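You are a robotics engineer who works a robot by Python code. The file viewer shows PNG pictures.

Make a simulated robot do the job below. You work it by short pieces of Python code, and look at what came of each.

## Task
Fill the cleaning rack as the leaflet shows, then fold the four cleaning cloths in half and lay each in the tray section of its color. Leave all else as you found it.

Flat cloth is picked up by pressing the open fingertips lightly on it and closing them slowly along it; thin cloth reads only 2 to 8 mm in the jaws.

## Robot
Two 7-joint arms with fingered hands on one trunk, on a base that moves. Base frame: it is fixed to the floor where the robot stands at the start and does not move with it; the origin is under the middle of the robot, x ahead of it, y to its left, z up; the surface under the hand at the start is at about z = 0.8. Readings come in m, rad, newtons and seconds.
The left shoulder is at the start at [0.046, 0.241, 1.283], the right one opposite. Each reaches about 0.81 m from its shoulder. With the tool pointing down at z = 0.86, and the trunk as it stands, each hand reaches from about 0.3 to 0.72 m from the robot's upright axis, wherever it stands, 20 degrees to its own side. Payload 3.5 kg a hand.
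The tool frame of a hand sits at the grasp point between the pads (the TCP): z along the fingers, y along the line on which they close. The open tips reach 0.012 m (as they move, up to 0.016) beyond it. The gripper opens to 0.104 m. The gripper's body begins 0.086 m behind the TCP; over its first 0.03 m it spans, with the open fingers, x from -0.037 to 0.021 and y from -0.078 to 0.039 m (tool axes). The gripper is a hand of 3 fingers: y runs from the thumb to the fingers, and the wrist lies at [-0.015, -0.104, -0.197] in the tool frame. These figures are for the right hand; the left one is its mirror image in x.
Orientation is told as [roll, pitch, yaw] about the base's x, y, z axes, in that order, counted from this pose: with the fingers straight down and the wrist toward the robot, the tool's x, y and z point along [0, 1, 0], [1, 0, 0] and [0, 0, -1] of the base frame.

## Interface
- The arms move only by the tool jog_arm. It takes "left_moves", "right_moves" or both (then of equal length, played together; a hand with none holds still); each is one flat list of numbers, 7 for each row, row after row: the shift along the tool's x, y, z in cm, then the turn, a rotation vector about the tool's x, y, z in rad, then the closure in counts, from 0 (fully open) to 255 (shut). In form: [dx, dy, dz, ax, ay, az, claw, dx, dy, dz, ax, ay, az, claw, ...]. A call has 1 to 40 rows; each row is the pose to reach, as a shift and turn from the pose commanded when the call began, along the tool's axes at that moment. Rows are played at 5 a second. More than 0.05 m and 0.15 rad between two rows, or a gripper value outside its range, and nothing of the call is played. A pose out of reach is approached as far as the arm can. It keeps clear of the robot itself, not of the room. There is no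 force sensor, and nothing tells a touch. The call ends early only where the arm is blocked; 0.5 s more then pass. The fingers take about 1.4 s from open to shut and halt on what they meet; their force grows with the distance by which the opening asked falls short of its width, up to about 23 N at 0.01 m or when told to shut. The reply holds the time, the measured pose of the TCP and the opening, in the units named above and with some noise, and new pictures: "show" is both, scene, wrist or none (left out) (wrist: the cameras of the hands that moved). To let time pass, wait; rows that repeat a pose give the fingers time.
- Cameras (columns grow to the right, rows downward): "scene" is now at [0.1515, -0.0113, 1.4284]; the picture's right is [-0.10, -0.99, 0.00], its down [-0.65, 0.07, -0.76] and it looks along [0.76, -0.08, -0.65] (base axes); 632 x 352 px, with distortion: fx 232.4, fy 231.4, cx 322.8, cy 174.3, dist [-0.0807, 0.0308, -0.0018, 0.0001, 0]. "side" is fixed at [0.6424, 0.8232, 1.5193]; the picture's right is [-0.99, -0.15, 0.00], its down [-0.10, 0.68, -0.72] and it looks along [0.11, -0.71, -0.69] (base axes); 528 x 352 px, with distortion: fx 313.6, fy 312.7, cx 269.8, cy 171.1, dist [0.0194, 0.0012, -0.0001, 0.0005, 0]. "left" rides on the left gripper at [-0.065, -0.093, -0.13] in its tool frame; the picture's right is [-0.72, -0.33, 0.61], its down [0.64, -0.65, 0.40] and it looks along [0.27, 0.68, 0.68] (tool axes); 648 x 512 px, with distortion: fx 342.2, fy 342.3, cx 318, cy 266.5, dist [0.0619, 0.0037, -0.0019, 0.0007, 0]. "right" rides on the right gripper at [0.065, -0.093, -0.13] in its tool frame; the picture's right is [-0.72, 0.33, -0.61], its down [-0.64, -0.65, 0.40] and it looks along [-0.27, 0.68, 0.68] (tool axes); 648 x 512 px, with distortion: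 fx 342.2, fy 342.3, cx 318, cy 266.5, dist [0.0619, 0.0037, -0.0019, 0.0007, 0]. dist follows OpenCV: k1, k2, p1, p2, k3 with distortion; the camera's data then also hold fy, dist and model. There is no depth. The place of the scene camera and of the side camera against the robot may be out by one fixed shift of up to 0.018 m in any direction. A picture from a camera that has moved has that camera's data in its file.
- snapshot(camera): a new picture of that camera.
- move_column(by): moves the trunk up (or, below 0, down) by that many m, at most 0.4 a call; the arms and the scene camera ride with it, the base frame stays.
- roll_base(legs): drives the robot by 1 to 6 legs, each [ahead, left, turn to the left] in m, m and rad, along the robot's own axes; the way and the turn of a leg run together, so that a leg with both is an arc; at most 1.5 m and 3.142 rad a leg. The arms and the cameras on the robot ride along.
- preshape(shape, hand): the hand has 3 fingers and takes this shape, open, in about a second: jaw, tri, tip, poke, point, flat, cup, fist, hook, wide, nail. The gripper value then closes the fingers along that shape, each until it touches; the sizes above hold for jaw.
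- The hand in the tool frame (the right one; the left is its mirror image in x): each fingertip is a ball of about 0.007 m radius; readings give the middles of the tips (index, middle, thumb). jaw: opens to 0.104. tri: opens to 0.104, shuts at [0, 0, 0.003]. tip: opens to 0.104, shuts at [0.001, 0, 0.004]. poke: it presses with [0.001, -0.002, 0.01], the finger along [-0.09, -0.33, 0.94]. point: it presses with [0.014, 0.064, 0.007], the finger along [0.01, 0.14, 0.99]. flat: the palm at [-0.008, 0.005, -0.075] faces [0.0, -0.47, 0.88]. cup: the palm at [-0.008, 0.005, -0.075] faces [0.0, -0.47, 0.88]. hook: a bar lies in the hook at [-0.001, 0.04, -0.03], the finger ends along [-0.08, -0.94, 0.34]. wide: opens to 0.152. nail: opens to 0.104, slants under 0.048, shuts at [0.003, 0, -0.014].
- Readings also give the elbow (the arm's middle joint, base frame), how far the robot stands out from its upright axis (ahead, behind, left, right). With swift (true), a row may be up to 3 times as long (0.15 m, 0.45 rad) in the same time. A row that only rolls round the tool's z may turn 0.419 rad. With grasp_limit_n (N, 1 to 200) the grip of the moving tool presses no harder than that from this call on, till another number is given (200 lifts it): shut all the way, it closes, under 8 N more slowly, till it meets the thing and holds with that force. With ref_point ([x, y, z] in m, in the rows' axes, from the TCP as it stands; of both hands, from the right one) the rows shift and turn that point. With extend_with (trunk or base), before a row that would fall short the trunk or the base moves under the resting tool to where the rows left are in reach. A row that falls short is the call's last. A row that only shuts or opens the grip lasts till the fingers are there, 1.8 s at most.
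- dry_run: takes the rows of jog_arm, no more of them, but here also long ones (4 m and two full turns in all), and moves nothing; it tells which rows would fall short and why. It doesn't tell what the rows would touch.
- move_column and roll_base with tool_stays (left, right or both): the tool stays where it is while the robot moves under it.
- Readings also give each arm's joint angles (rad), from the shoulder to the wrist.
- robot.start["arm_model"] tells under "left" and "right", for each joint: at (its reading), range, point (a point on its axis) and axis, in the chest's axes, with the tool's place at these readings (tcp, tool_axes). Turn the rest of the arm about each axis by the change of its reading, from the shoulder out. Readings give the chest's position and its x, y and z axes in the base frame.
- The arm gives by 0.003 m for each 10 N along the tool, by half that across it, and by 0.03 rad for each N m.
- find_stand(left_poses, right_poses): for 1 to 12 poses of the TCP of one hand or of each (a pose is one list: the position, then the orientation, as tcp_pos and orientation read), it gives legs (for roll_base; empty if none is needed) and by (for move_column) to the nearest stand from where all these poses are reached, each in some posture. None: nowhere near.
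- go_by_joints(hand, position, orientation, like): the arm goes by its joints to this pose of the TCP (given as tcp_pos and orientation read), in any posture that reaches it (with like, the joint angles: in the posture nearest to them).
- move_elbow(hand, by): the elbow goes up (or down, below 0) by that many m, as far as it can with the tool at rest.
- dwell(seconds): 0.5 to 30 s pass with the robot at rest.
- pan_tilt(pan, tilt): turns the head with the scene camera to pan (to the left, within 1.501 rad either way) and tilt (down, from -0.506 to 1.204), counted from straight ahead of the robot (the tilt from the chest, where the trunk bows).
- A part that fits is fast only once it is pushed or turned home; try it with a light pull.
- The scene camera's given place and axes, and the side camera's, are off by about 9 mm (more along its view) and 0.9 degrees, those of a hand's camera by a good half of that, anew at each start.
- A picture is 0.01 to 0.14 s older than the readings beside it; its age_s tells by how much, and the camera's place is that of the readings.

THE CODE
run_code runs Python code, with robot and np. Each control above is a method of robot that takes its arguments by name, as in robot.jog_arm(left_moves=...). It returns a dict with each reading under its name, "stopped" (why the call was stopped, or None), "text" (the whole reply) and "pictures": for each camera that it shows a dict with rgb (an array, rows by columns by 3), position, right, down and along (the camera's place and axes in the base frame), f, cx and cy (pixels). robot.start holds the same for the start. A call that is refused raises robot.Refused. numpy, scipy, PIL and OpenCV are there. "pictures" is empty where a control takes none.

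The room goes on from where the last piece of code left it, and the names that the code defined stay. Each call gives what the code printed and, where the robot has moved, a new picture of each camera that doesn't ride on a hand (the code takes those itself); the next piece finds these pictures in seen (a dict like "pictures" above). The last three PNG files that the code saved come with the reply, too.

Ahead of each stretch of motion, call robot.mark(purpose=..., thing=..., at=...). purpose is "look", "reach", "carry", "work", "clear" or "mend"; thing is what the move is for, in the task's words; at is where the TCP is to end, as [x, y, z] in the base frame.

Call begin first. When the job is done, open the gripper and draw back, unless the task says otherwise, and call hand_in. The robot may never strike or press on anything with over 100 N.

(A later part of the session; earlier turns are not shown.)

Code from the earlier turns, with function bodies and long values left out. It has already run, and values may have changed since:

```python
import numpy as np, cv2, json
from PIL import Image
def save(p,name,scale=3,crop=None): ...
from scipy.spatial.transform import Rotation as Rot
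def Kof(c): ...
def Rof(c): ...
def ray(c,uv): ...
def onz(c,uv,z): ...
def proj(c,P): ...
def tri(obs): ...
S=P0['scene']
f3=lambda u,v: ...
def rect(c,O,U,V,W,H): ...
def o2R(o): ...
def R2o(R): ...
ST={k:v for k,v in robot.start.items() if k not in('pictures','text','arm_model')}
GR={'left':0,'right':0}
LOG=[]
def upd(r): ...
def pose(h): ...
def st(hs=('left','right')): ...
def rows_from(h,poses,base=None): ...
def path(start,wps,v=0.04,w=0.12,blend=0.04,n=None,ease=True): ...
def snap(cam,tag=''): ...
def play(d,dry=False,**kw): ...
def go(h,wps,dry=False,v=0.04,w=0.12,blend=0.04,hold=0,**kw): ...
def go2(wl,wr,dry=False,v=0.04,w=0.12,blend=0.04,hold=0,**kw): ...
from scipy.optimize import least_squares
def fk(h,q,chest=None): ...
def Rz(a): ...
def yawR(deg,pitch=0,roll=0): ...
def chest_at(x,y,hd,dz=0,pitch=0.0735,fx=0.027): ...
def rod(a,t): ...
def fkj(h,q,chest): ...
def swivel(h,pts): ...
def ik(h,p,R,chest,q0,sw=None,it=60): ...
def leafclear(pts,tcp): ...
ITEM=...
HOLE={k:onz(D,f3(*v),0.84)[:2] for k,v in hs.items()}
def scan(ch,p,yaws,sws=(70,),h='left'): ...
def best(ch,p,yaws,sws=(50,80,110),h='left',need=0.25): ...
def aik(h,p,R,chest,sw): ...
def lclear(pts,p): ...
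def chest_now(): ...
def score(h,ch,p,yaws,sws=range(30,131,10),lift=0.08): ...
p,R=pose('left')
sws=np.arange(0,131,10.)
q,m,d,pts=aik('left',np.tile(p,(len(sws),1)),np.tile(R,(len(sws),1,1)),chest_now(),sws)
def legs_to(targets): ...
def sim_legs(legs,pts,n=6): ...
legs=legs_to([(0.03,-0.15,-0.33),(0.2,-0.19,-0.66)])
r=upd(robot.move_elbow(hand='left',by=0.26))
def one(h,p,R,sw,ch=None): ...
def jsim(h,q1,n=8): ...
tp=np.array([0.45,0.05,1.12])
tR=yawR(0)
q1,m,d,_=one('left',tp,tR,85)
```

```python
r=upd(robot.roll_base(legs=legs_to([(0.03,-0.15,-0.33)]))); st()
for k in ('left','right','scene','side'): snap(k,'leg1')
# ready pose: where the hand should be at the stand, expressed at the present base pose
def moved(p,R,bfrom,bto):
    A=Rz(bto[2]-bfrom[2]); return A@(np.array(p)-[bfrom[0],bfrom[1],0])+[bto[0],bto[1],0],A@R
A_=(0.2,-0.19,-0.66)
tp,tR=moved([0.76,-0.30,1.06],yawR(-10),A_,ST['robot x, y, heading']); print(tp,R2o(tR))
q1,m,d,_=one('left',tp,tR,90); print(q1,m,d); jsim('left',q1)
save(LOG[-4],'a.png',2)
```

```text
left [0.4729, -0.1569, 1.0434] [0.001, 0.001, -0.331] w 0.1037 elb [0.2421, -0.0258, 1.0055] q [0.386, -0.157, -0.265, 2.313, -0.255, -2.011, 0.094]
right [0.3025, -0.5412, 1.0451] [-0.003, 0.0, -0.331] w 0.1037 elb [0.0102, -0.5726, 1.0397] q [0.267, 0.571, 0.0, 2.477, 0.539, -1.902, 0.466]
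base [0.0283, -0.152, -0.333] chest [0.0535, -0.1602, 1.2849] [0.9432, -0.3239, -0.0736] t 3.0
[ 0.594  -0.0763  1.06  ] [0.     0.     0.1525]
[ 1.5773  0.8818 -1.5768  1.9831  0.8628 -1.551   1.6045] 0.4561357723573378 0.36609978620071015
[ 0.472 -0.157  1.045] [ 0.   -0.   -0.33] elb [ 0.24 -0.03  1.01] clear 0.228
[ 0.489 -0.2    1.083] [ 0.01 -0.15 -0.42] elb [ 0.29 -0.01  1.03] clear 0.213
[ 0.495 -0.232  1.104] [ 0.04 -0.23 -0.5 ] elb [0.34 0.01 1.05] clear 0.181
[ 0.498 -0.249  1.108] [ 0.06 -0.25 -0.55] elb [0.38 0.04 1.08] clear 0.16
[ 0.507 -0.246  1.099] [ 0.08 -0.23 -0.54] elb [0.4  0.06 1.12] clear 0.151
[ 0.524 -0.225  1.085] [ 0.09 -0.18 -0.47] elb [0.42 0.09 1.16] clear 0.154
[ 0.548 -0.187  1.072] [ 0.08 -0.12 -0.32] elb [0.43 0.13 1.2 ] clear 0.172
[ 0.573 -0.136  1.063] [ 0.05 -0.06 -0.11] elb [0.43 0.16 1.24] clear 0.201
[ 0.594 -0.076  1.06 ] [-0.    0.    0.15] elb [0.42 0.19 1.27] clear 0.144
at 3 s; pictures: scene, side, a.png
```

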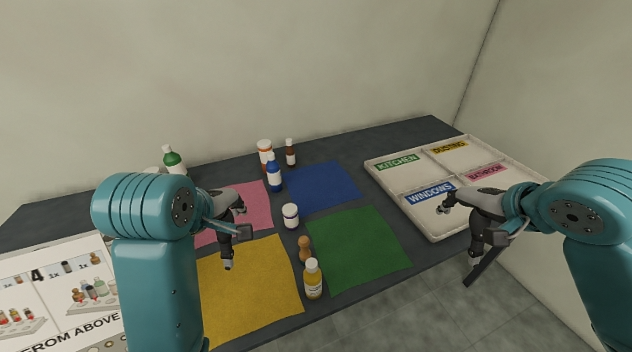

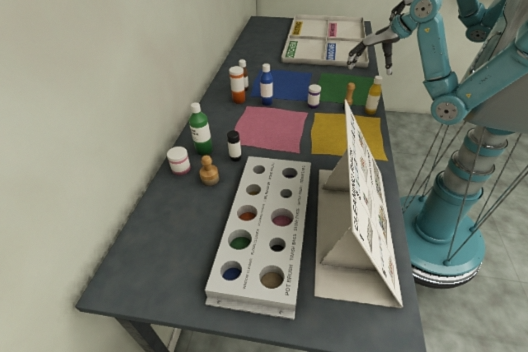

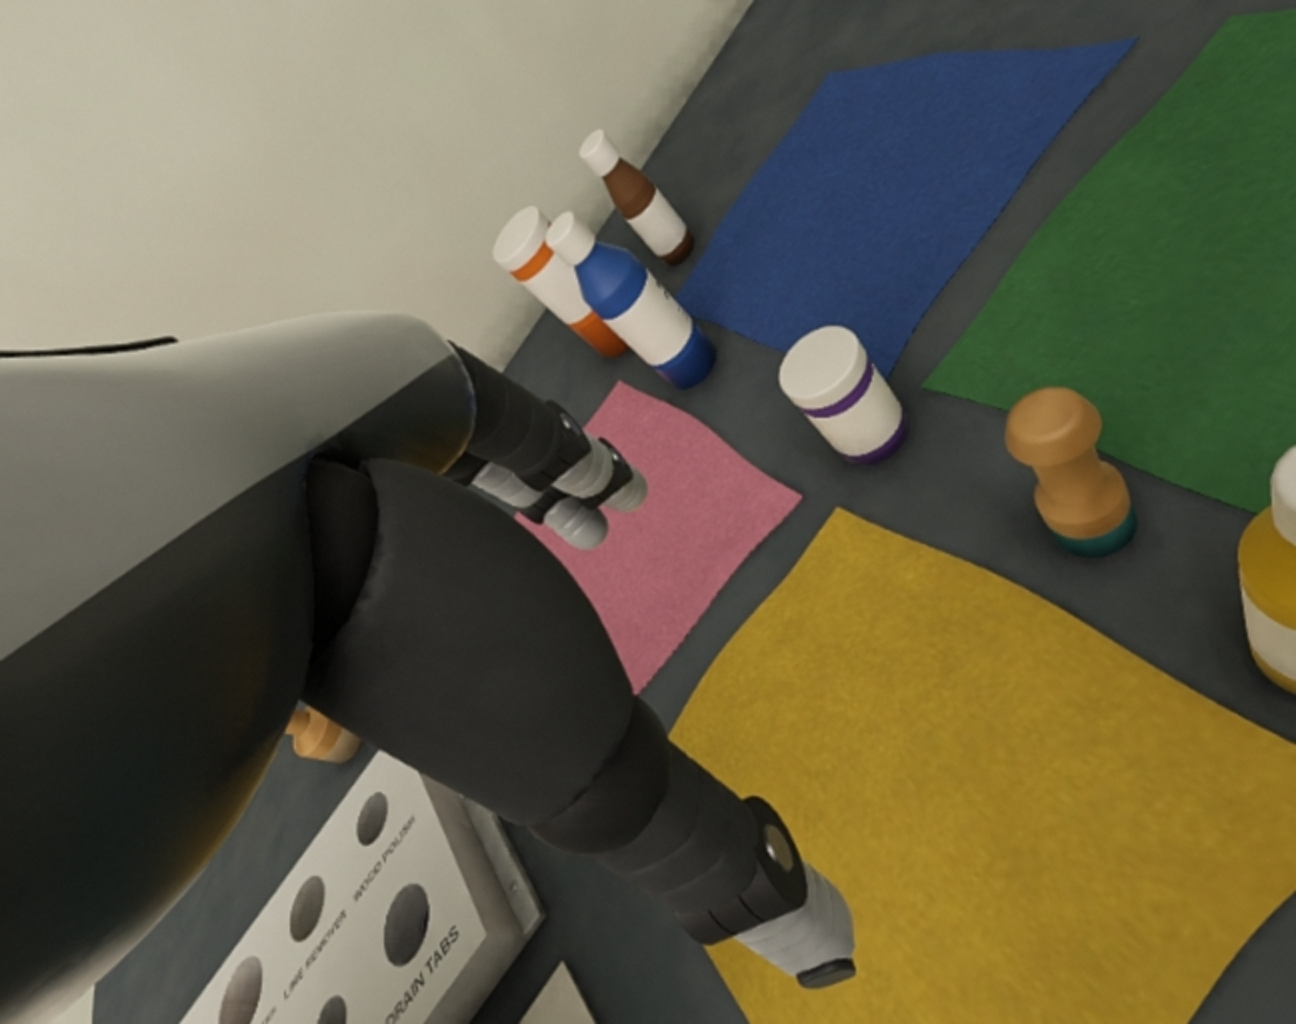

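```python
save(LOG[-2],'b.png',6,(0,230,140,352))
r=upd(robot.go_by_joints(hand='left',position=[float(x) for x in tp],orientation=[float(x) for x in R2o(tR)],like=[float(x) for x in q1])); st()
snap('left','ready'); 
if ST['left_elbow'][2]>1.2 and not r['stopped']:
    r=upd(robot.roll_base(legs=legs_to([A_]))); st()
    for k in ('left','right','scene','side'): snap(k,'standA')
    save(LOG[-4],'a.png',2)
```

```text
left [0.5935, -0.0755, 1.0611] [0.002, 0.002, 0.152] w 0.1037 elb [0.4205, 0.1971, 1.2576] q [1.525, 0.88, -1.508, 1.979, 0.846, -1.581, 1.576]
right [0.3026, -0.5415, 1.0452] [-0.003, 0.0, -0.331] w 0.1037 elb [0.0102, -0.5726, 1.0397] q [0.267, 0.571, 0.0, 2.477, 0.539, -1.902, 0.466]
base [0.0283, -0.1524, -0.333] chest [0.0536, -0.1604, 1.285] [0.9431, -0.3242, -0.0735] t 5.7
left [0.7591, -0.301, 1.0596] [0.004, 0.004, -0.176] w 0.1037 elb [0.6829, 0.012, 1.2601] q [1.524, 0.878, -1.506, 1.979, 0.845, -1.583, 1.574]
right [0.3339, -0.6472, 1.0443] [0.0, -0.001, -0.657] w 0.1037 elb [0.052, -0.5848, 1.0387] q [0.267, 0.571, 0.0, 2.477, 0.539, -1.902, 0.466]
base [0.2005, -0.1896, -0.66] chest [0.2213, -0.2051, 1.2834] [0.7888, -0.6102, -0.0742] t 7.5
at 7 s; pictures: scene, side, b.png, a.png
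```

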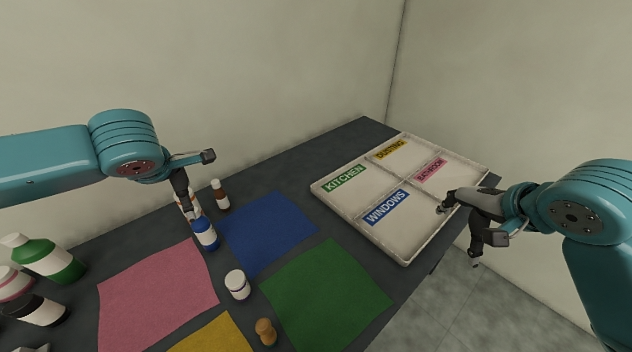

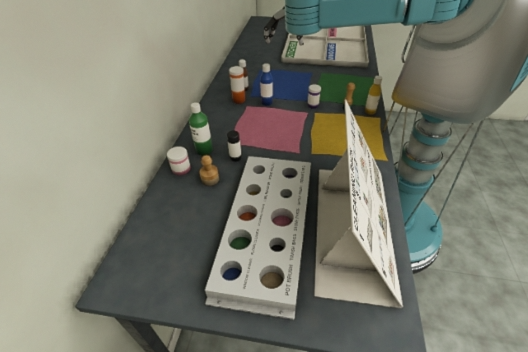

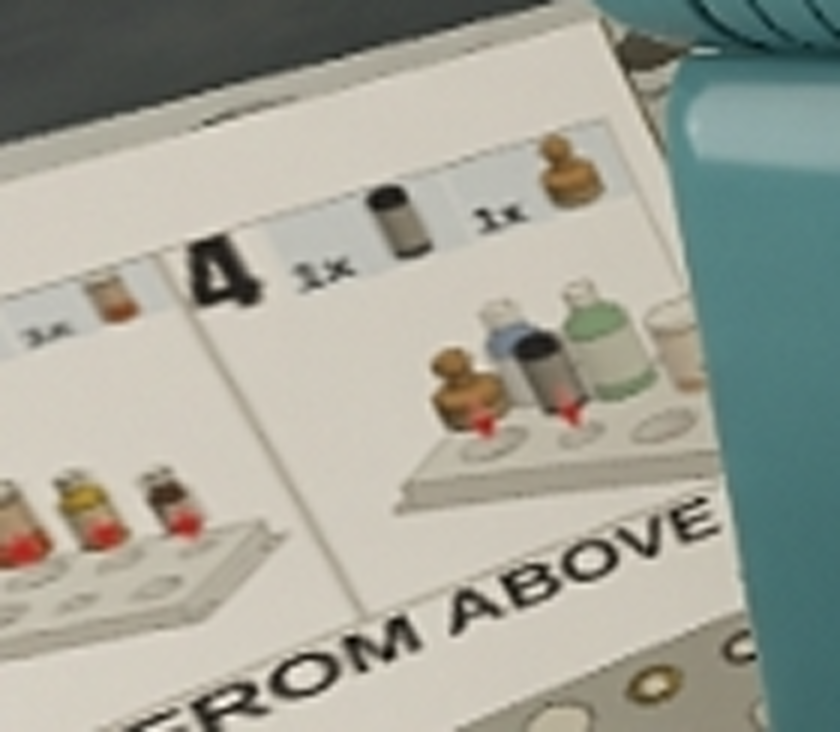

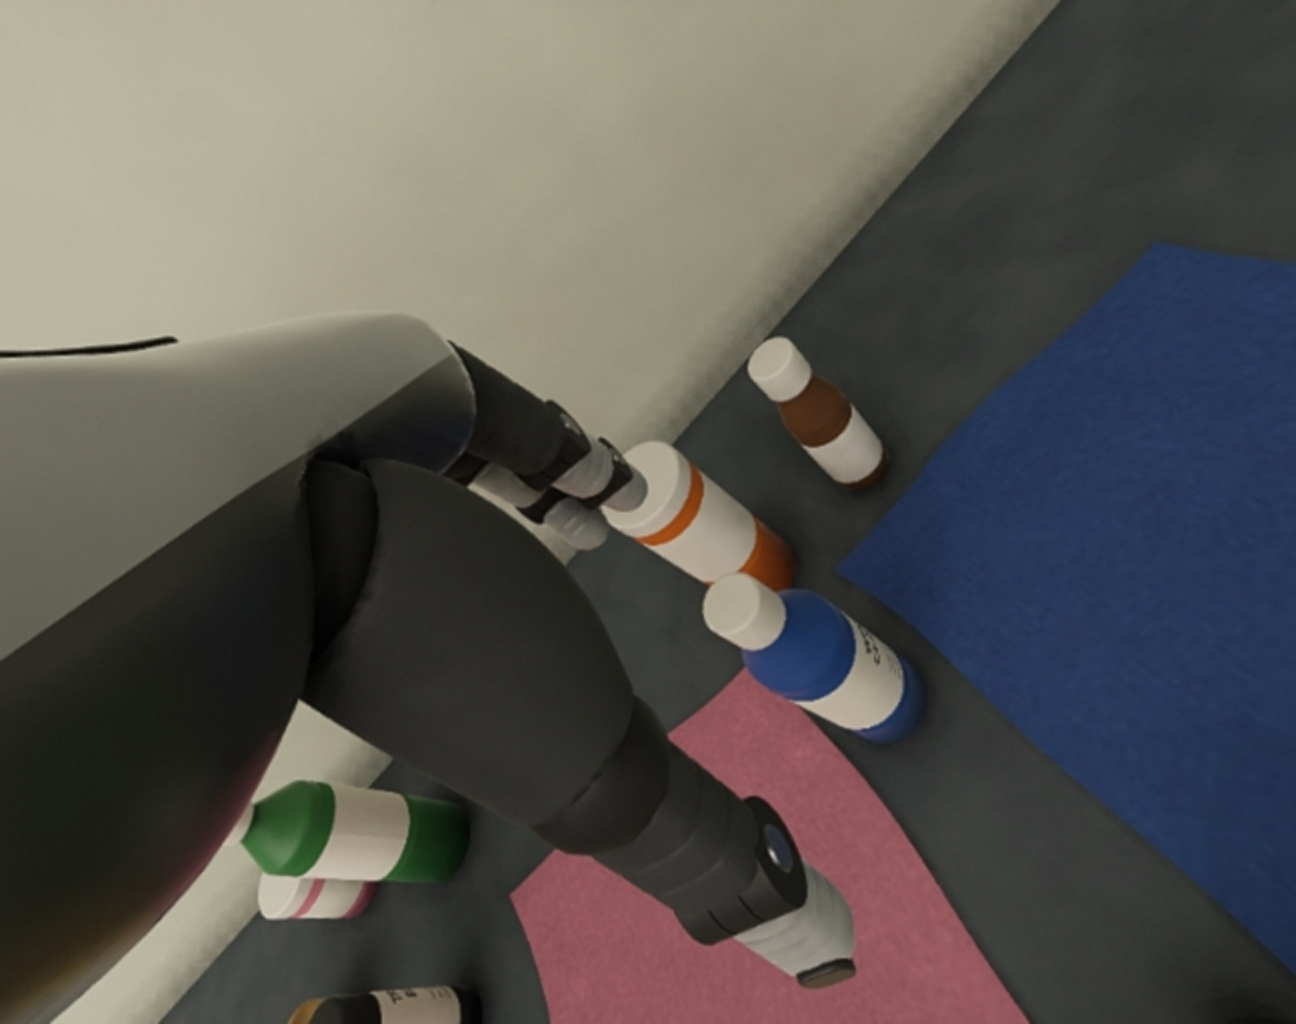

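```python
CL={'pFL':(0.905,-0.039),'pNL':(0.665,-0.0155),'pNR':(0.652,-0.268),'pFR':(0.91,-0.293),
    'yFL':(0.6245,-0.018),'yNL':(0.371,-0.012),'yFR':(0.624,-0.275),'yNR':tuple(onz(S,f3(1232,884),0.81)[:2]),
    'gFL':tuple(onz(S,f3(1235,648),0.81)[:2]),'gNL':tuple(onz(S,f3(1310,868),0.81)[:2]),'gNR':tuple(onz(S,f3(1585,856),0.81)[:2]),'gFR':tuple(onz(seen['scene'],(331.5,238),0.81)[:2]),
    'bFR':tuple(onz(S,f3(1325,490),0.81)[:2]),'bNR':tuple(onz(seen['scene'],(319,231),0.81)[:2]),'bFL':tuple(onz(LOG[-4],(418.5,285.3),0.805)[:2]),'bNL':tuple(onz(seen['scene'],(250.5,281),0.81)[:2])}
print({k:np.round(v,3).tolist() for k,v in CL.items()})
def cmask(im,col):
    hsv=cv2.cvtColor(im,cv2.COLOR_RGB2HSV).astype(int);H,Sa,V=hsv[...,0],hsv[...,1],hsv[...,2]
    if col=='p': return ((H>160)|(H<3))&(Sa>65)&(V>95)
    if col=='y': return (H>17)&(H<30)&(Sa>130)&(V>85)
    if col=='g': return (H>50)&(H<80)&(Sa>75)&(V>55)
    if col=='b': return (H>102)&(H<120)&(Sa>105)&(V>60)
def corner(c,name,P,cen,win=14):
    uv=proj(c,P)[0]; H,W=c['rgb'].shape[:2]
    if (np.array(P)-c['position'])@c['along']<0.05 or not(8<uv[0]<W-8 and 8<uv[1]<H-8): return None
    dirn=uv-proj(c,np.array(P)+0.05*(np.array(cen)-P))[0]; dirn/=np.linalg.norm(dirn)
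    k=6; M=np.array([[1/k,0,uv[0]-win],[0,1/k,uv[1]-win]]); im=cv2.warpAffine(c['rgb'],M,(2*win*k,2*win*k),flags=cv2.INTER_CUBIC|cv2.WARP_INVERSE_MAP)
    m=cmask(im,name[0]).astype(np.uint8); cs,_=cv2.findContours(m,cv2.RETR_EXTERNAL,cv2.CHAIN_APPROX_NONE)
    if not cs: return None
    C=max(cs,key=cv2.contourArea)[:,0].astype(float)
    if len(C)<60: return None
    # bisector from the two edges
    inner=(C.min(1)>1)&(C.max(1)<2*win*k-2)
    if inner.sum()<40: return None
    ends=C[inner&(~np.roll(inner,1)|~np.roll(inner,-1))]
    if len(ends)!=2: return None
    nrm=np.array([-(ends[1]-ends[0])[1],(ends[1]-ends[0])[0]]); s=np.abs((C-ends[0])@nrm)*inner; i=s.argmax()
    C=np.roll(C,len(C)//2-i,0); inner=np.roll(inner,len(C)//2-i); i=len(C)//2; d=np.linalg.norm(C-C[i],axis=1); ls=[]
    for side in(np.arange(len(C))<i,np.arange(len(C))>i):
        Q=C[side&inner&(d>1.5*k)&(d<7*k)]
        if len(Q)<8: return None
        v=cv2.fitLine(Q.astype(np.float32),cv2.DIST_L2,0,.01,.01).ravel(); ls.append(v)
    A=np.array([ls[0][:2],-ls[1][:2]]).T
    if abs(np.linalg.det(A))<0.3: return None
    t=np.linalg.solve(A,ls[1][2:]-ls[0][2:]); X=ls[0][2:]+t[0]*ls[0][:2]
    if np.linalg.norm(X-C[i])>2.5*k: return None
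    vis=im.copy(); cv2.circle(vis,tuple(int(x) for x in X),3,(255,0,0),-1)
    return X/k+uv-win,vis
OBS=[];tiles=[]
for i,c in enumerate(LOG):
    if c['cam']=='side' and i>3: continue
    for n,xy in CL.items():
        cen=np.r_[np.mean([v for m,v in CL.items() if m[0]==n[0]],0),0.805]
        o=corner(c,n,np.r_[xy,0.808],cen,win=20 if c['cam'] in('left','right') else 10)
        if o is None: continue
        t=cv2.resize(o[1],(120,120)); cv2.putText(t,'%d %s%d %s'%(len(OBS),c['cam'][:2],i,n),(2,12),0,0.42,(255,255,255),1); tiles.append(t); OBS.append((i,n,o[0]))
def mosaic(tiles,n=12):
    tiles=tiles+[np.zeros_like(tiles[0])]*(-len(tiles)%n); return np.vstack([np.hstack(tiles[i:i+n]) for i in range(0,len(tiles),n)])
save(mosaic(tiles),'a.png',1)
save([c for c in LOG if c['tag']=='ready'][0],'b.png',2)
print([(i,c['cam'],c['tag']) for i,c in enumerate(LOG)])
```

```text
{'pFL': [0.905, -0.039], 'pNL': [0.665, -0.016], 'pNR': [0.652, -0.268], 'pFR': [0.91, -0.293], 'yFL': [0.624, -0.018], 'yNL': [0.371, -0.012], 'yFR': [0.624, -0.275], 'yNR': [0.367, -0.262], 'gFL': [0.62, -0.365], 'gNL': [0.371, -0.337], 'gNR': [0.348, -0.592], 'gFR': [0.594, -0.598], 'bFR': [0.891, -0.617], 'bNR': [0.64, -0.588], 'bFL': [0.9, -0.349], 'bNL': [0.647, -0.341]}
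[(0, 'left', 'start'), (1, 'right', 'start'), (2, 'scene', 'start'), (3, 'side', 'start'), (4, 'left', 'leaf'), (5, 'left', 'leg1'), (6, 'right', 'leg1'), (7, 'scene', 'leg1'), (8, 'side', 'leg1'), (9, 'left', 'ready'), (10, 'left', 'standA'), (11, 'right', 'standA'), (12, 'scene', 'standA'), (13, 'side', 'standA')]
at 7 s; pictures: a.png, b.png
```

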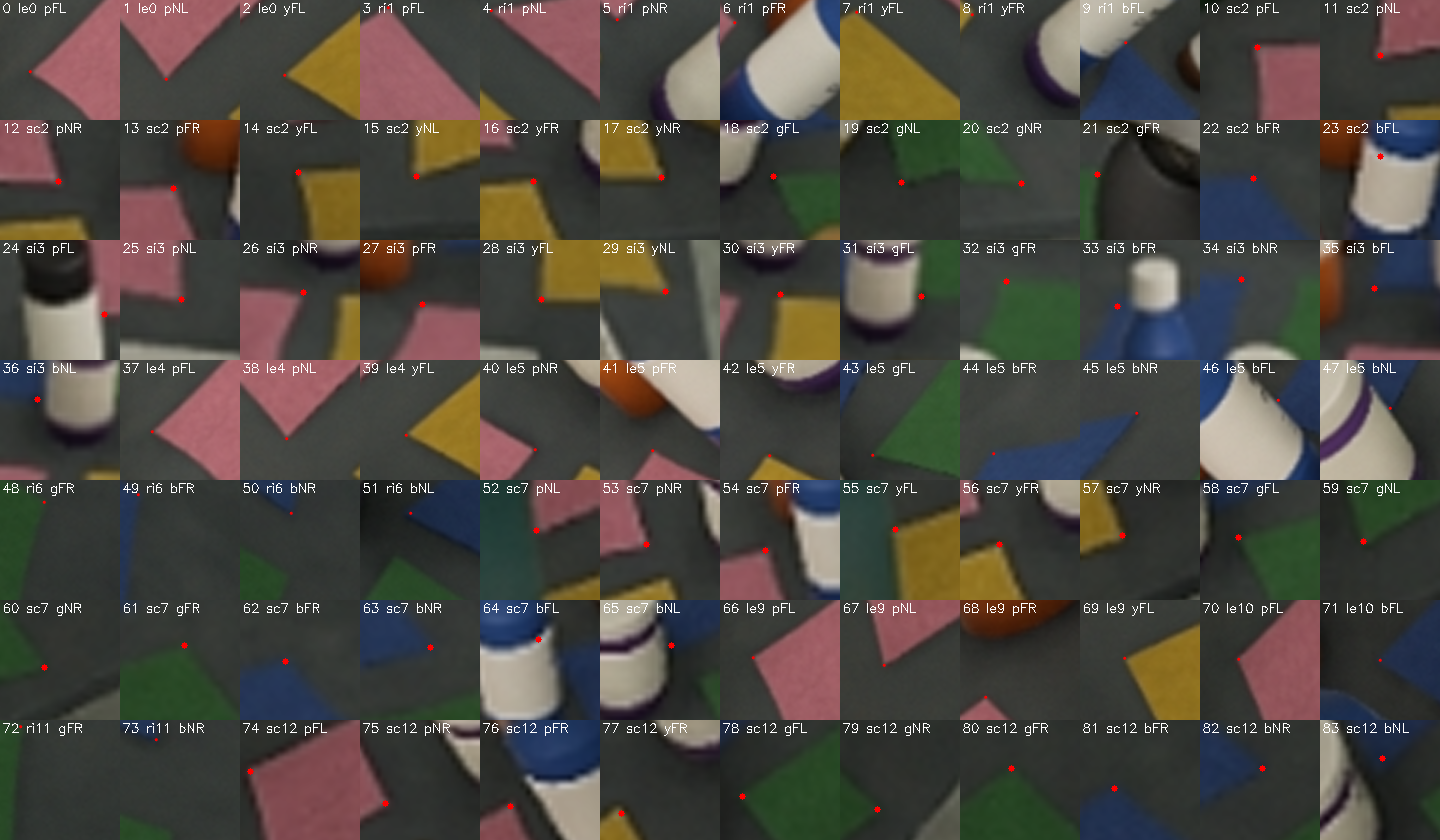

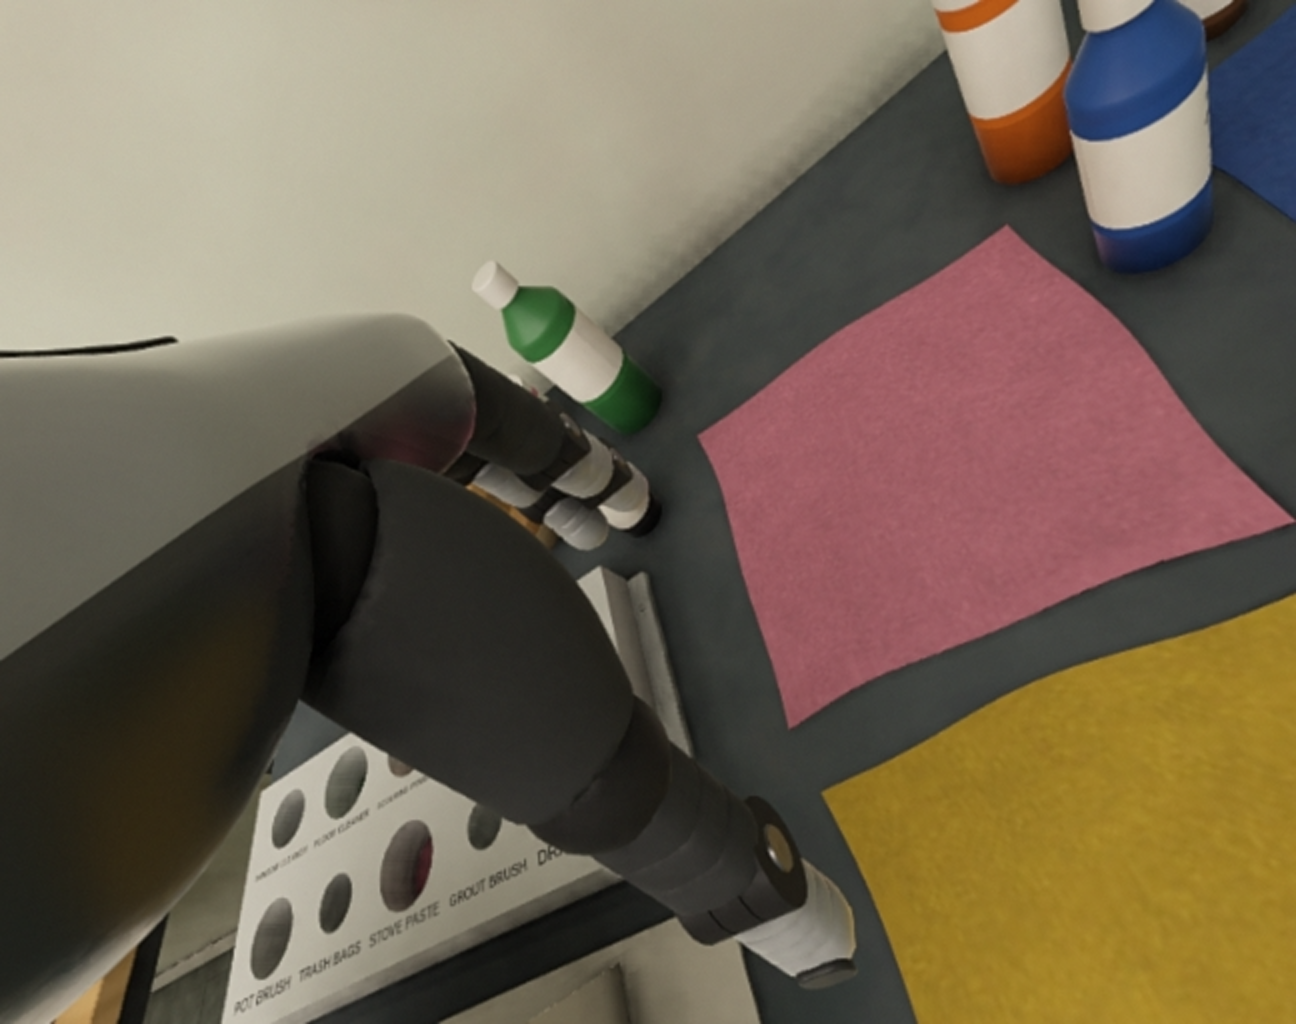

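```python
bad={9,21,23,24,31,36,46,47,52,55,64,65,76,3,4,7,49,72}
OB=[o for j,o in enumerate(OBS) if j not in bad]
# manual picks in the right camera's start picture (2x picture)
f2=lambda u,v:np.array([(u+.5)/2-.5,(v+.5)/2-.5])
OB=[o for o in OB if o[0]!=1]+[(1,n,f2(*uv)) for n,uv in dict(pFL=(446,89),pNL=(218,155),yFL=(176,178),pNR=(515,438),pFR=(639,308),yFR=(503,464),yNR=(241,783),gNL=(378,856),gFL=(597,541)).items()]
CAMS=['left','right','scene','side']; CAL={k:np.zeros(6) for k in CAMS}
def cal(c,x=None):
    x=CAL[c['cam']] if x is None else x; R=Rof(c); U,_,Vt=np.linalg.svd(R); R=U@Vt
    d=dict(c); d['position']=np.array(c['position'])+R.T@x[:3]; R2=Rot.from_rotvec(x[3:]).as_matrix().T@R
    d['right'],d['down'],d['along']=R2; return d
PT={n:np.r_[xy,0.805] for n,xy in CL.items()}
def BA(OB,sig=dict(left=0.008,right=0.008,scene=0.015,side=0.015),show=True):
    names=sorted({o[1] for o in OB}); idx={n:i for i,n in enumerate(names)}; ims=sorted({o[0] for o in OB})
    grp={i:([idx[o[1]] for o in OB if o[0]==i],np.array([o[2] for o in OB if o[0]==i])) for i in ims}
    cl=[idx[n] for n in names if n in CL]
    def f(x):
        P=x[25:].reshape(-1,3); r=[]
        for i in ims:
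            c=LOG[i]; k=CAMS.index(c['cam']); r.append(((proj(cal(c,x[6*k:6*k+6]),P[grp[i][0]])-grp[i][1])/0.7).ravel())
        for k,n in enumerate(CAMS): r.append(x[6*k:6*k+3]/sig[n]); r.append(x[6*k+3:6*k+6]/(sig[n]*1.5))
        r.append((P[cl,2]-x[24])/0.0007)
        return np.concatenate(r)
    x0=np.r_[np.concatenate([CAL[k] for k in CAMS]),0.803,np.concatenate([PT[n] for n in names])]
    s=least_squares(f,x0,loss='soft_l1',x_scale=0.01); x=s.x
    for k,n in enumerate(CAMS): CAL[n]=x[6*k:6*k+6]
    for n in names: PT[n]=x[25:].reshape(-1,3)[idx[n]]
    sd=np.sqrt(np.diag(np.linalg.inv(s.jac.T@s.jac)))
    if show:
        for k,n in enumerate(CAMS): print(n,CAL[n],'+-',sd[6*k:6*k+6])
        print('z',x[24],sd[24])
        for i in ims:
            e=proj(cal(LOG[i]),np.array([PT[names[j]] for j in grp[i][0]]))-grp[i][1]; print(i,LOG[i]['cam'],np.linalg.norm(e,axis=1).round(1))
    return x[24]
ZC=BA(OB); print(PT)
```

```text
left [-0.0111 -0.0013  0.0053 -0.0118 -0.0017  0.0017] +- [0.0046 0.0033 0.0047 0.0037 0.0044 0.0019]
right [ 0.004   0.0025 -0.0026 -0.0011  0.0007 -0.0008] +- [0.0046 0.0039 0.0046 0.0044 0.0052 0.0035]
scene [-0.0032  0.01    0.0091  0.0093 -0.0216 -0.01  ] +- [0.0032 0.0062 0.0044 0.0051 0.0031 0.0028]
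side [-0.0086  0.0061 -0.0006 -0.0072  0.0001  0.0065] +- [0.0094 0.0079 0.0084 0.0059 0.0077 0.0062]
z 0.8059496025101176 0.006386239734206316
0 left [1.  0.4 0.6]
1 right [0.5 0.3 0.1 0.5 1.1 0.3 0.1 0.1 0.2]
2 scene [0.9 1.  0.2 0.4 0.6 0.2 0.2 0.3 0.5 0.2 0.2 0.2]
3 side [0.1 0.8 0.3 0.3 0.5 0.6 0.7 1.5 0.9 0.3]
4 left [0.1 0.  0.1]
5 left [0.4 0.4 0.4 0.2 0.5 0.6]
6 right [0.4 1.4 0.2]
7 scene [0.  0.2 0.3 0.3 0.2 0.3 0.1 0.6 0.2 0.9]
9 left [0.2 0.1 0.4 0.2]
10 left [0.5 0.1]
11 right [0.2]
12 scene [0.2 0.4 0.8 0.4 0.3 0.7 0.3 0.4 0.9]
{'pFL': array([ 0.9237, -0.0105,  0.8062]), 'pNL': array([0.6703, 0.0059, 0.8058]), 'pNR': array([ 0.6565, -0.245 ,  0.8062]), 'pFR': array([ 0.9094, -0.2613,  0.8059]), 'yFL': array([0.6313, 0.0016, 0.8059]), 'yNL': array([0.3764, 0.0012, 0.8058]), 'yFR': array([ 0.6291, -0.2496,  0.8061]), 'yNR': array([ 0.3767, -0.2472,  0.806 ]), 'gFL': array([ 0.6325, -0.3393,  0.806 ]), 'gNL': array([ 0.3805, -0.3198,  0.806 ]), 'gNR': array([ 0.3627, -0.5685,  0.806 ]), 'gFR': array([ 0.6137, -0.5899,  0.8059]), 'bFR': array([ 0.9061, -0.5831,  0.8057]), 'bNR': array([ 0.6564, -0.5826,  0.8058]), 'bFL': array([ 0.9095, -0.3372,  0.806 ]), 'bNL': array([ 0.6599, -0.336 ,  0.806 ])}
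at 7 s; pictures: none, as the robot has not moved
```

```python
def draw(c,curves,name=None,scale=3,crop=None,calib=True):
    cc=cal(c) if calib else c; im=c['rgb']; x0,y0=(crop[0],crop[1]) if crop else(0,0)
    if crop: im=im[crop[1]:crop[3],crop[0]:crop[2]]
    im=cv2.resize(np.ascontiguousarray(im),None,fx=scale,fy=scale,interpolation=cv2.INTER_CUBIC)
    for cur in curves:
        col=(255,0,0)
        if isinstance(cur,tuple): cur,col=cur
        cur=np.atleast_2d(cur); cur=cur[(cur-cc['position'])@cc['along']>0.02]
        if not len(cur): continue
        uv=(proj(cc,cur)-[x0,y0]+.5)*scale-.5
        for u in uv:
            if np.abs(u).max()<1e4: cv2.circle(im,(int(round(u[0]*16)),int(round(u[1]*16))),16 if len(uv)>1 else 40,col,-1,cv2.LINE_AA,4)
    if name: Image.fromarray(im).save(name)
    return im
def ball(c,P,r,n=30):
    d=P-c['position']; d=d/np.linalg.norm(d); a=np.cross(d,[0,0,1]); a/=np.linalg.norm(a); b=np.cross(d,a); t=np.linspace(0,2*np.pi,n,endpoint=False)[:,None]
    return P+r*(np.cos(t)*a+np.sin(t)*b)
def circ(P,r,n=40):
    t=np.linspace(0,2*np.pi,n,endpoint=False); return np.array(P)+r*np.c_[np.cos(t),np.sin(t),0*t]
def tips(c):
    p,R=c['tcp']; return [p+R@np.array(t) for t in c['st'][c['cam']+'_fingertips']]
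out=[]
for c,crop in((LOG[10],(230,180,450,500)),(LOG[1],(200,180,420,500))):
    im=draw(c,[ball(c,t,0.007) for t in tips(c)],scale=4,crop=crop)
    im2=draw(c,[(ball(c,t,0.007),(0,255,0)) for t in tips(c)],scale=4,crop=crop,calib=False)
    m=(im2[...,1]>200)&(im2[...,0]<80); im[m]=im2[m]; out.append(im)
    p,R=c['tcp']; print(R.T@(c['position']-p),Rof(c)@R)
Image.fromarray(np.hstack(out)).save('a.png')
```

```text
[-0.0631 -0.0928 -0.1288] [[-0.7207 -0.3253  0.612 ]
 [ 0.6397 -0.6525  0.4064]
 [ 0.2671  0.6845  0.6784]]
[ 0.0662 -0.0923 -0.1306] [[-0.7189  0.3275 -0.6131]
 [-0.6421 -0.651   0.4051]
 [-0.2664  0.6847  0.6783]]
at 7 s; pictures: a.png
```

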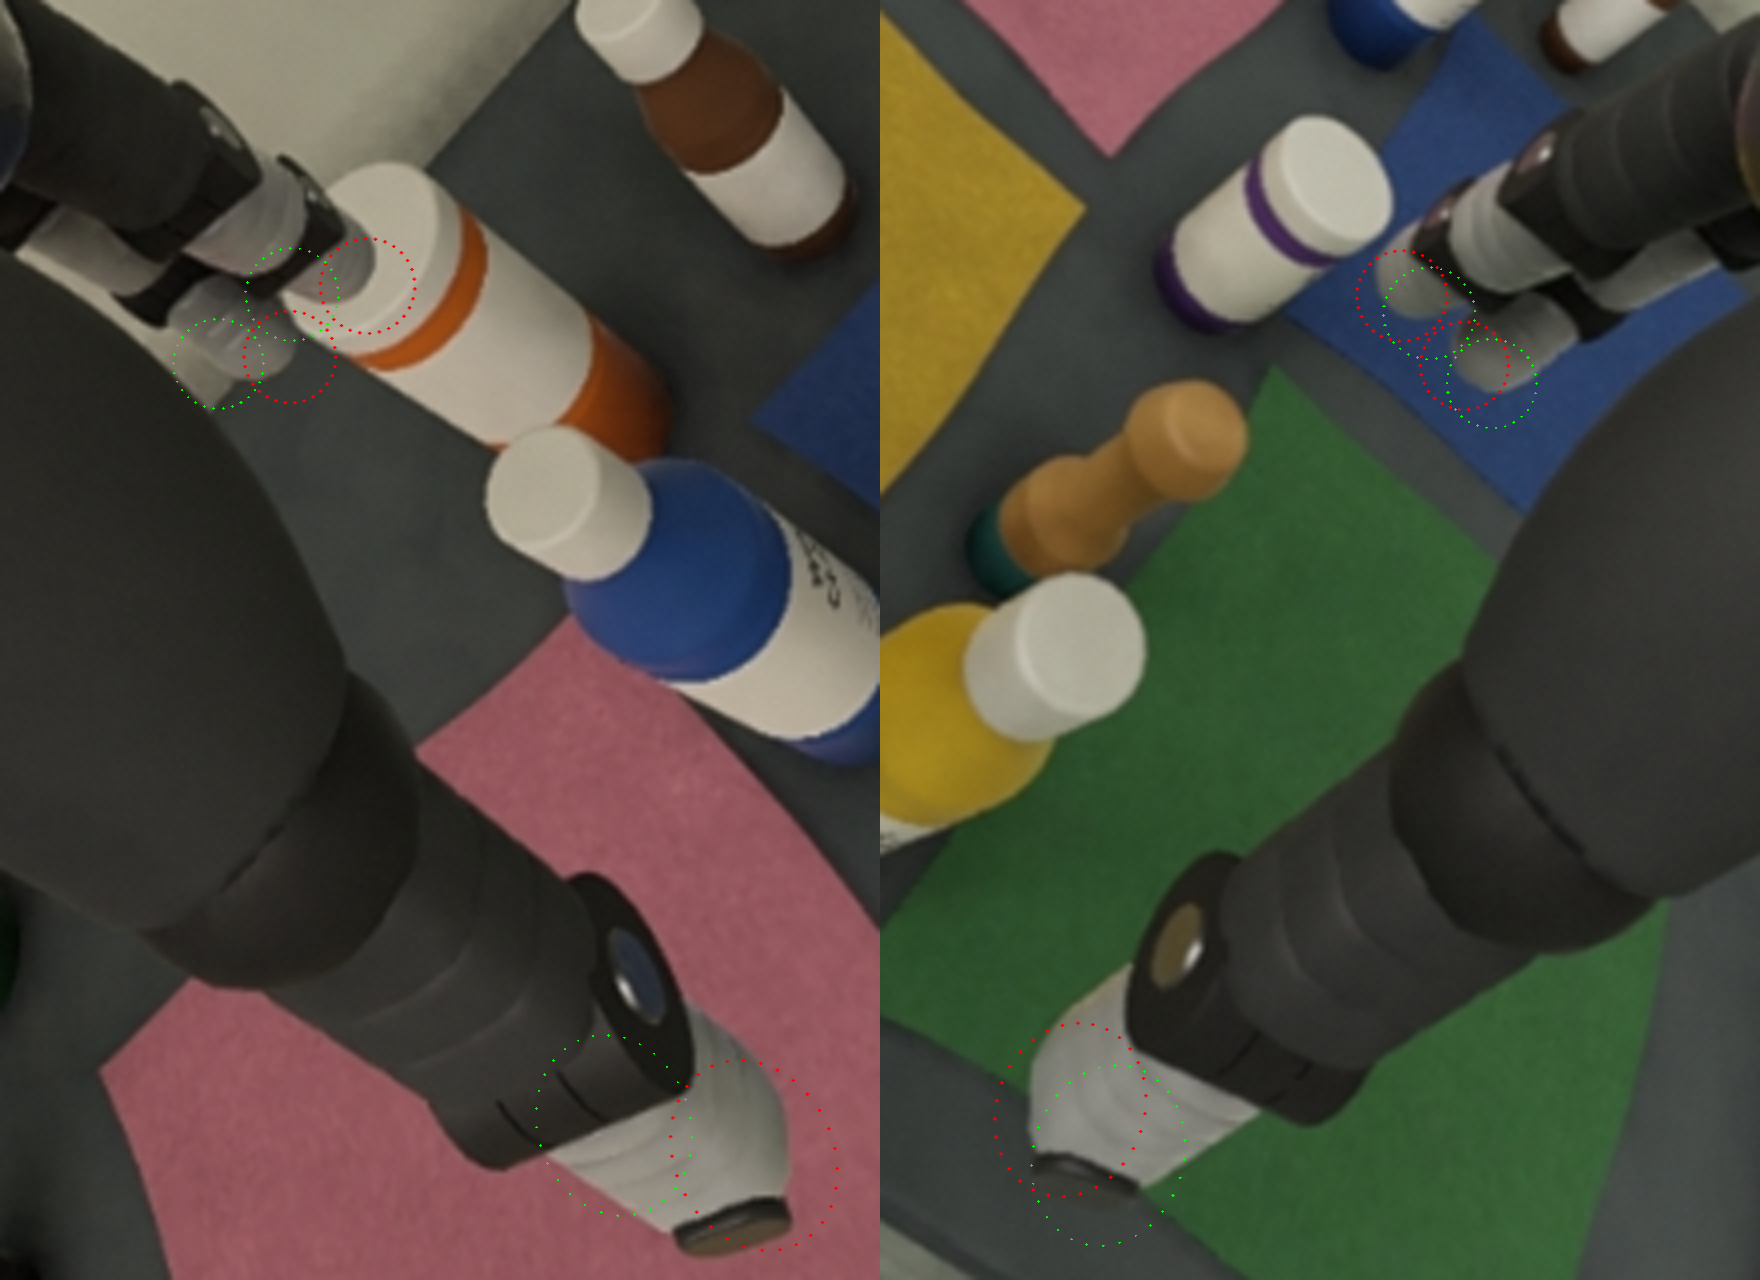

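```python
NOM={}
for h in('left','right'):
    cs=[c for c in LOG if c['cam']==h]
    pp=np.array([c['tcp'][1].T@(c['position']-c['tcp'][0]) for c in cs]); print(pp)
    RR=Rot.from_matrix([Rof(c)@c['tcp'][1] for c in cs]).mean().as_matrix(); print(RR)
    d=dict(cs[0]); d['position']=np.array([-0.065 if h=='left' else 0.065,-0.093,-0.13]); d['right'],d['down'],d['along']=RR; NOM[h]=d
f4=lambda u,v,o:np.array([(u+.5)/4-.5+o[0],(v+.5)/4-.5+o[1]])
TIPOBS={'left':(np.array(LOG[10]['st']['left_fingertips']),np.array([f4(*x,(230,180)) for x in[(333,262),(253,338),(725,1150)]])),
        'right':(np.array(LOG[1]['st']['right_fingertips']),np.array([f4(*x,(200,180)) for x in[(536,277),(613,350),(218,1108)]]))}
def BA(OB,sig=dict(left=0.005,right=0.005,scene=0.012,side=0.012),show=True,extra=None):
    names=sorted({o[1] for o in OB}); idx={n:i for i,n in enumerate(names)}; ims=sorted({o[0] for o in OB})
    grp={i:([idx[o[1]] for o in OB if o[0]==i],np.array([o[2] for o in OB if o[0]==i])) for i in ims}
    cl=[idx[n] for n in names if n in CL]; hl=[idx[n] for n in names if n.startswith('h_')]
    def f(x):
        P=x[25:].reshape(-1,3); r=[]
        for i in ims:
            c=LOG[i]; k=CAMS.index(c['cam']); r.append(((proj(cal(c,x[6*k:6*k+6]),P[grp[i][0]])-grp[i][1])/0.7).ravel())
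        for k,n in enumerate(CAMS):
            r.append(x[6*k:6*k+3]/sig[n]); r.append(x[6*k+3:6*k+6]/(sig[n]*1.7))
            if n in TIPOBS: r.append(((proj(cal(NOM[n],x[6*k:6*k+6]),TIPOBS[n][0])-TIPOBS[n][1])/np.array([[2],[2],[4.]])).ravel())
        r.append((P[cl,2]-x[24])/0.0007)
        if hl: r.append((P[hl,2]-P[hl,2].mean())/0.0002)
        return np.concatenate(r)
    x0=np.r_[np.concatenate([CAL[k] for k in CAMS]),0.803,np.concatenate([PT[n] for n in names])]
    s=least_squares(f,x0,loss='soft_l1',x_scale=0.01); x=s.x
    for k,n in enumerate(CAMS): CAL[n]=x[6*k:6*k+6]
    for n in names: PT[n]=x[25:].reshape(-1,3)[idx[n]]
    sd=np.sqrt(np.diag(np.linalg.pinv(s.jac.T@s.jac)))
    if show:
        for k,n in enumerate(CAMS): print(n,CAL[n],'+-',sd[6*k:6*k+6])
        print('z',x[24],sd[24])
        for n in TIPOBS: print(n,(proj(cal(NOM[n]),TIPOBS[n][0])-TIPOBS[n][1]).ravel().round(1))
        for i in ims:
            e=proj(cal(LOG[i]),np.array([PT[names[j]] for j in grp[i][0]]))-grp[i][1]; print(i,LOG[i]['cam'],np.linalg.norm(e,axis=1).round(1))
    return x[24]
ZC=BA(OB)
C=lambda i:cal(LOG[i])
print('blue',tri([(C(10),f4(543,487,(230,180))),(C(5),f2(562,229)),(C(1),f2(772,254)),(C(3),f3(798,198))]))
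print('orange',tri([(C(10),f2(646,484)),(C(5),f2(520,235)),(C(1),f2(777,224)),(C(3),f3(709,210))]))
print('brown',tri([(C(10),f2(773,358)),(C(5),f2(593,143)),(C(1),f2(834,313)),(C(3),f3(727,185))]))
print('green',tri([(C(9),f2(486,276)),(C(0),f2(532,48)),(C(4),f2(559,33)),(C(3),f3(586,316))]))
```

```text
[[-0.0619 -0.0945 -0.1281]
 [-0.064  -0.0934 -0.1303]
 [-0.0639 -0.0951 -0.1281]
 [-0.0653 -0.0926 -0.1289]
 [-0.0631 -0.0928 -0.1288]]
[[-0.7195 -0.3259  0.6133]
 [ 0.6407 -0.6524  0.4048]
 [ 0.2682  0.6842  0.6782]]
[[ 0.0662 -0.0923 -0.1306]
 [ 0.0634 -0.0928 -0.1313]
 [ 0.0661 -0.093  -0.1307]]
[[-0.7197  0.3263 -0.6128]
 [-0.6405 -0.6527  0.4047]
 [-0.2679  0.6838  0.6787]]
left [-0.007   0.0031  0.0112 -0.0097 -0.0021  0.001 ] +- [0.0012 0.0011 0.0017 0.0034 0.0036 0.0019]
right [ 0.0004  0.0027  0.0016 -0.0044 -0.001  -0.0031] +- [0.0012 0.0011 0.0016 0.0031 0.0035 0.0025]
scene [-0.0043  0.0148  0.0136  0.0087 -0.0214 -0.0108] +- [0.0026 0.0037 0.0018 0.0048 0.0031 0.0025]
side [-0.0077  0.0105  0.0021 -0.0084 -0.0013  0.0067] +- [0.0087 0.0071 0.0073 0.0057 0.0072 0.006 ]
z 0.7986023533208175 0.0017360487250331585
left [ 0.8  1.2  1.2  0.5 -2.9  0.1]
right [ 2.5 -0.1 -1.  -0.5  0.2 -0.8]
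0 left [1.1 0.4 0.6]
1 right [0.1 0.3 0.2 0.5 1.2 0.4 0.1 0.1 0.3]
2 scene [0.8 1.  0.3 0.3 0.6 0.2 0.2 0.3 0.5 0.3 0.2 0.2]
3 side [0.2 0.8 0.3 0.3 0.5 0.6 0.7 1.6 0.9 0.2]
4 left [0.3 0.1 0.1]
5 left [0.4 0.5 0.3 0.4 0.4 0.8]
6 right [0.4 1.4 0.3]
7 scene [0.  0.2 0.3 0.3 0.2 0.4 0.1 0.6 0.1 0.9]
9 left [0.1 0.  0.3 0.3]
10 left [0.6 0.1]
11 right [0.3]
12 scene [0.2 0.4 0.8 0.5 0.3 0.6 0.2 0.3 1. ]
blue (array([ 0.8336, -0.2994,  0.9588]), [np.float64(0.0003769534324932643), np.float64(0.0018599441507103878), np.float64(0.002085329797386019), np.float64(0.0004956996948529121)])
orange (array([ 0.9524, -0.3022,  0.9321]), [np.float64(0.0021563345337717887), np.float64(0.0018793698247802936), np.float64(0.003950408137861136), np.float64(0.0014230623041728895)])
brown (array([ 0.9499, -0.3987,  0.9222]), [np.float64(0.0007904444765998256), np.float64(0.001519022358432432), np.float64(0.0028872787277217137), np.float64(0.0008112995838301776)])
green (array([1.0034, 0.0325, 0.9796]), [np.float64(0.0007457288445969275), np.float64(0.0005803140247897869), np.float64(0.0014824638026648994), np.float64(0.0012492530062096928)])
at 7 s; pictures: none, as the robot has not moved
```

```python
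def gosafe(h,wps,**kw):
    k2={k:v for k,v in kw.items() if k in('v','w','blend','hold')}
    ps=path((*pose(h),GR[h]),wps,k2.get('v',0.04),k2.get('w',0.12),k2.get('blend',0.04))
    t=robot.dry_run(**{h+'_moves':rows_from(h,ps)})['text']
    if not t.startswith('every row'): print('NOT RUN:',t); raise RuntimeError('dry run failed')
    r=go(h,wps,**kw)
    ex=[x for x in r['text'].split('\n') if 'reach' in x or 'block' in x or 'short' in x]
    if ex: print(ex)
    return r
AX=np.array([0.002,0.0005,0])   # where a round thing's axis sits in the left tool frame
def tcp_for(xy,z,R): return np.r_[xy[:2],z]-R@AX
Rb=yawR(-10)
robot.mark(purpose='reach',thing='blue window cleaner bottle',at=[0.833,-0.30,0.95])
r=gosafe('left',[(tcp_for([0.8336,-0.2994],0.995,Rb)+[-0.01,0,0.03],Rb,80),(tcp_for([0.8336,-0.2994],0.985,Rb),Rb,100)]); st('left')
c=snap('left','preblue')
def rings(xy,prof,n=40): return [circ([xy[0],xy[1],z],r,n) for z,r in prof]
draw(c,rings([0.8336,-0.2994],[(0.9588,0.0125),(0.937,0.0125),(0.80,0.023)])+[(ball(c,t,0.007),(0,255,0)) for t in tips(c)],'a.png',4,(200,160,520,480));
```

```text
left [0.8319, -0.3011, 0.985] [-0.002, -0.001, -0.177] w 0.0654 elb [0.6782, 0.0023, 1.2289] q [1.386, 0.84, -1.536, 1.656, 0.735, -1.3, 1.447]
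base [0.201, -0.1898, -0.66] chest [0.2212, -0.2048, 1.2835] [0.7886, -0.6105, -0.0736] t 8.7
at 9 s; pictures: scene, side, a.png
```

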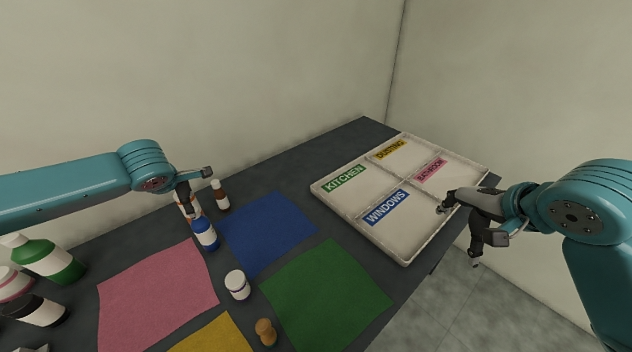

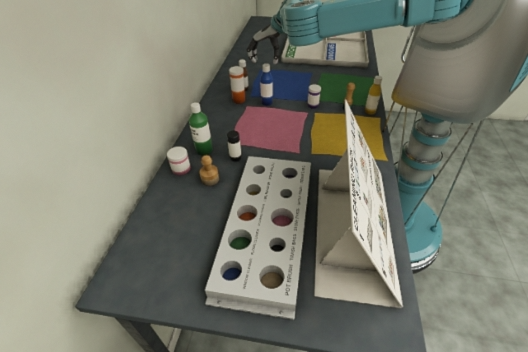

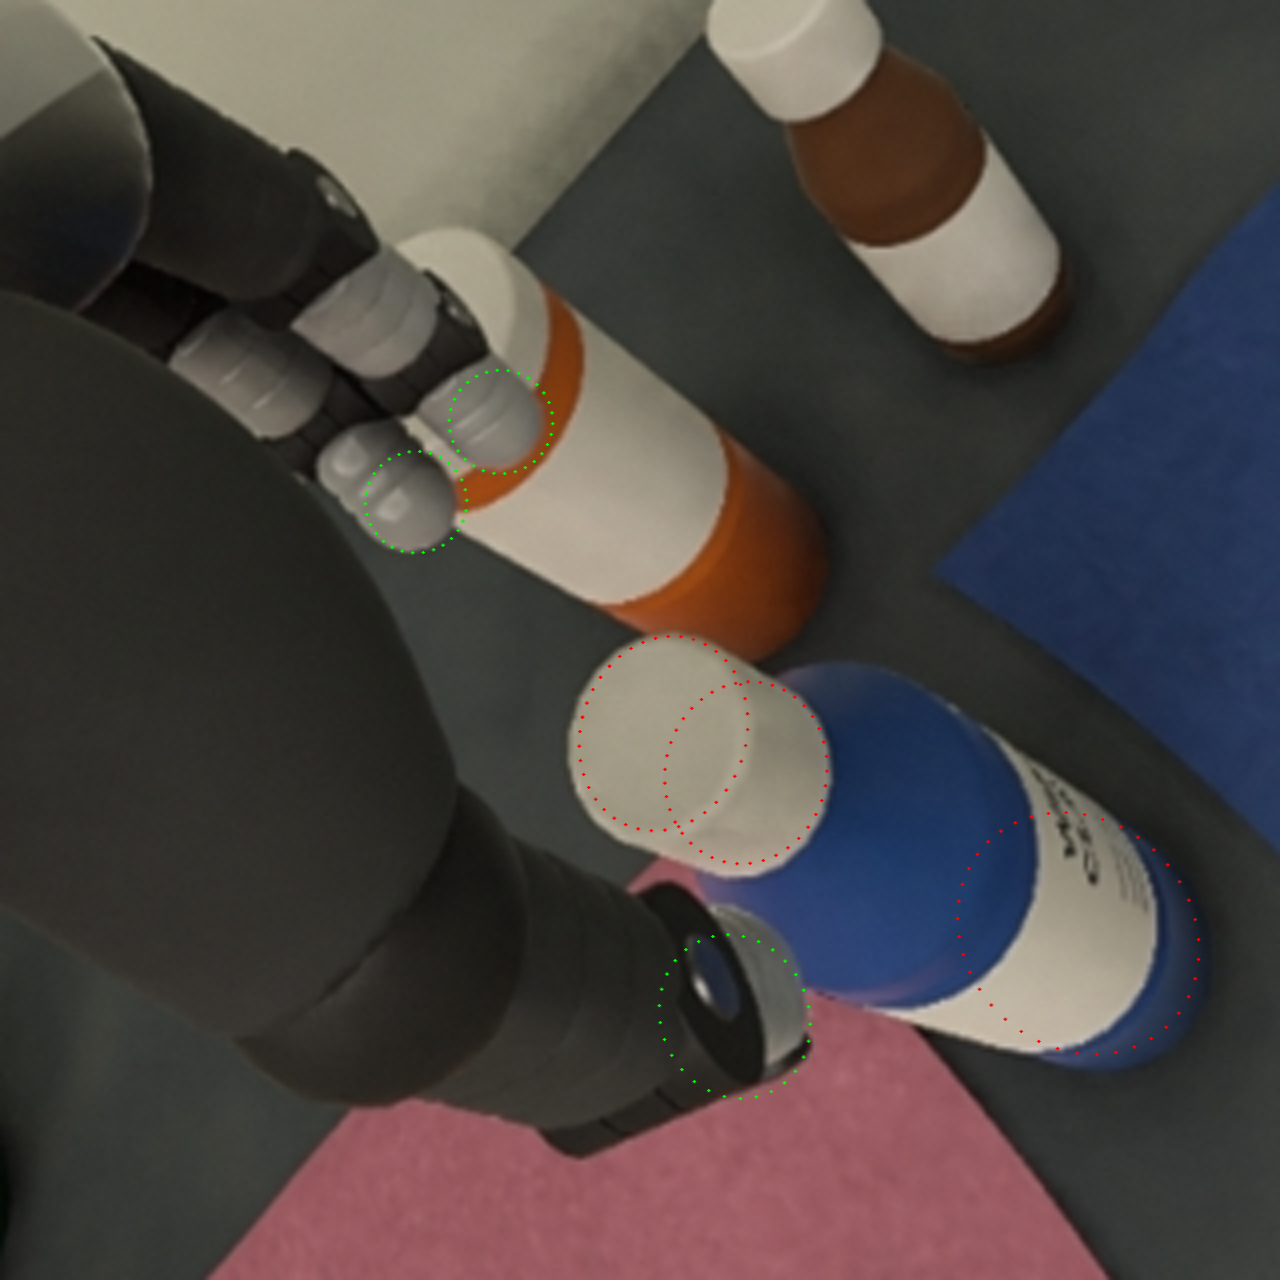

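```python
def grip(h,g,n=1,**kw):
    r=upd(robot.jog_arm(**{h+'_moves':[0,0,0,0,0,0,float(g)]*n},**kw)); GR[h]=g; return r
r=gosafe('left',[(tcp_for([0.8333,-0.2988],0.949,Rb),Rb,130)],v=0.02)
r=grip('left',255,grasp_limit_n=15); st('left'); print(ST['left_fingertips'])
c=snap('left','gripblue')
draw(c,rings([0.8333,-0.2988],[(0.9588,0.013),(0.937,0.013),(0.799,0.025)])+[(ball(c,t,0.007),(0,255,0)) for t in tips(c)],'a.png',4,(200,160,520,480));
```

```text
left [0.8331, -0.3, 0.949] [-0.002, -0.001, -0.177] w 0.0216 elb [0.6799, 0.0006, 1.2149] q [1.34, 0.822, -1.581, 1.606, 0.688, -1.225, 1.485]
base [0.201, -0.1898, -0.66] chest [0.2212, -0.2048, 1.2831] [0.7886, -0.6105, -0.0737] t 11.8
[[-0.0057, 0.0178, 0.0039], [0.0114, 0.0133, 0.004], [-0.0005, -0.0233, 0.0029]]
at 12 s; pictures: scene, side, a.png
```

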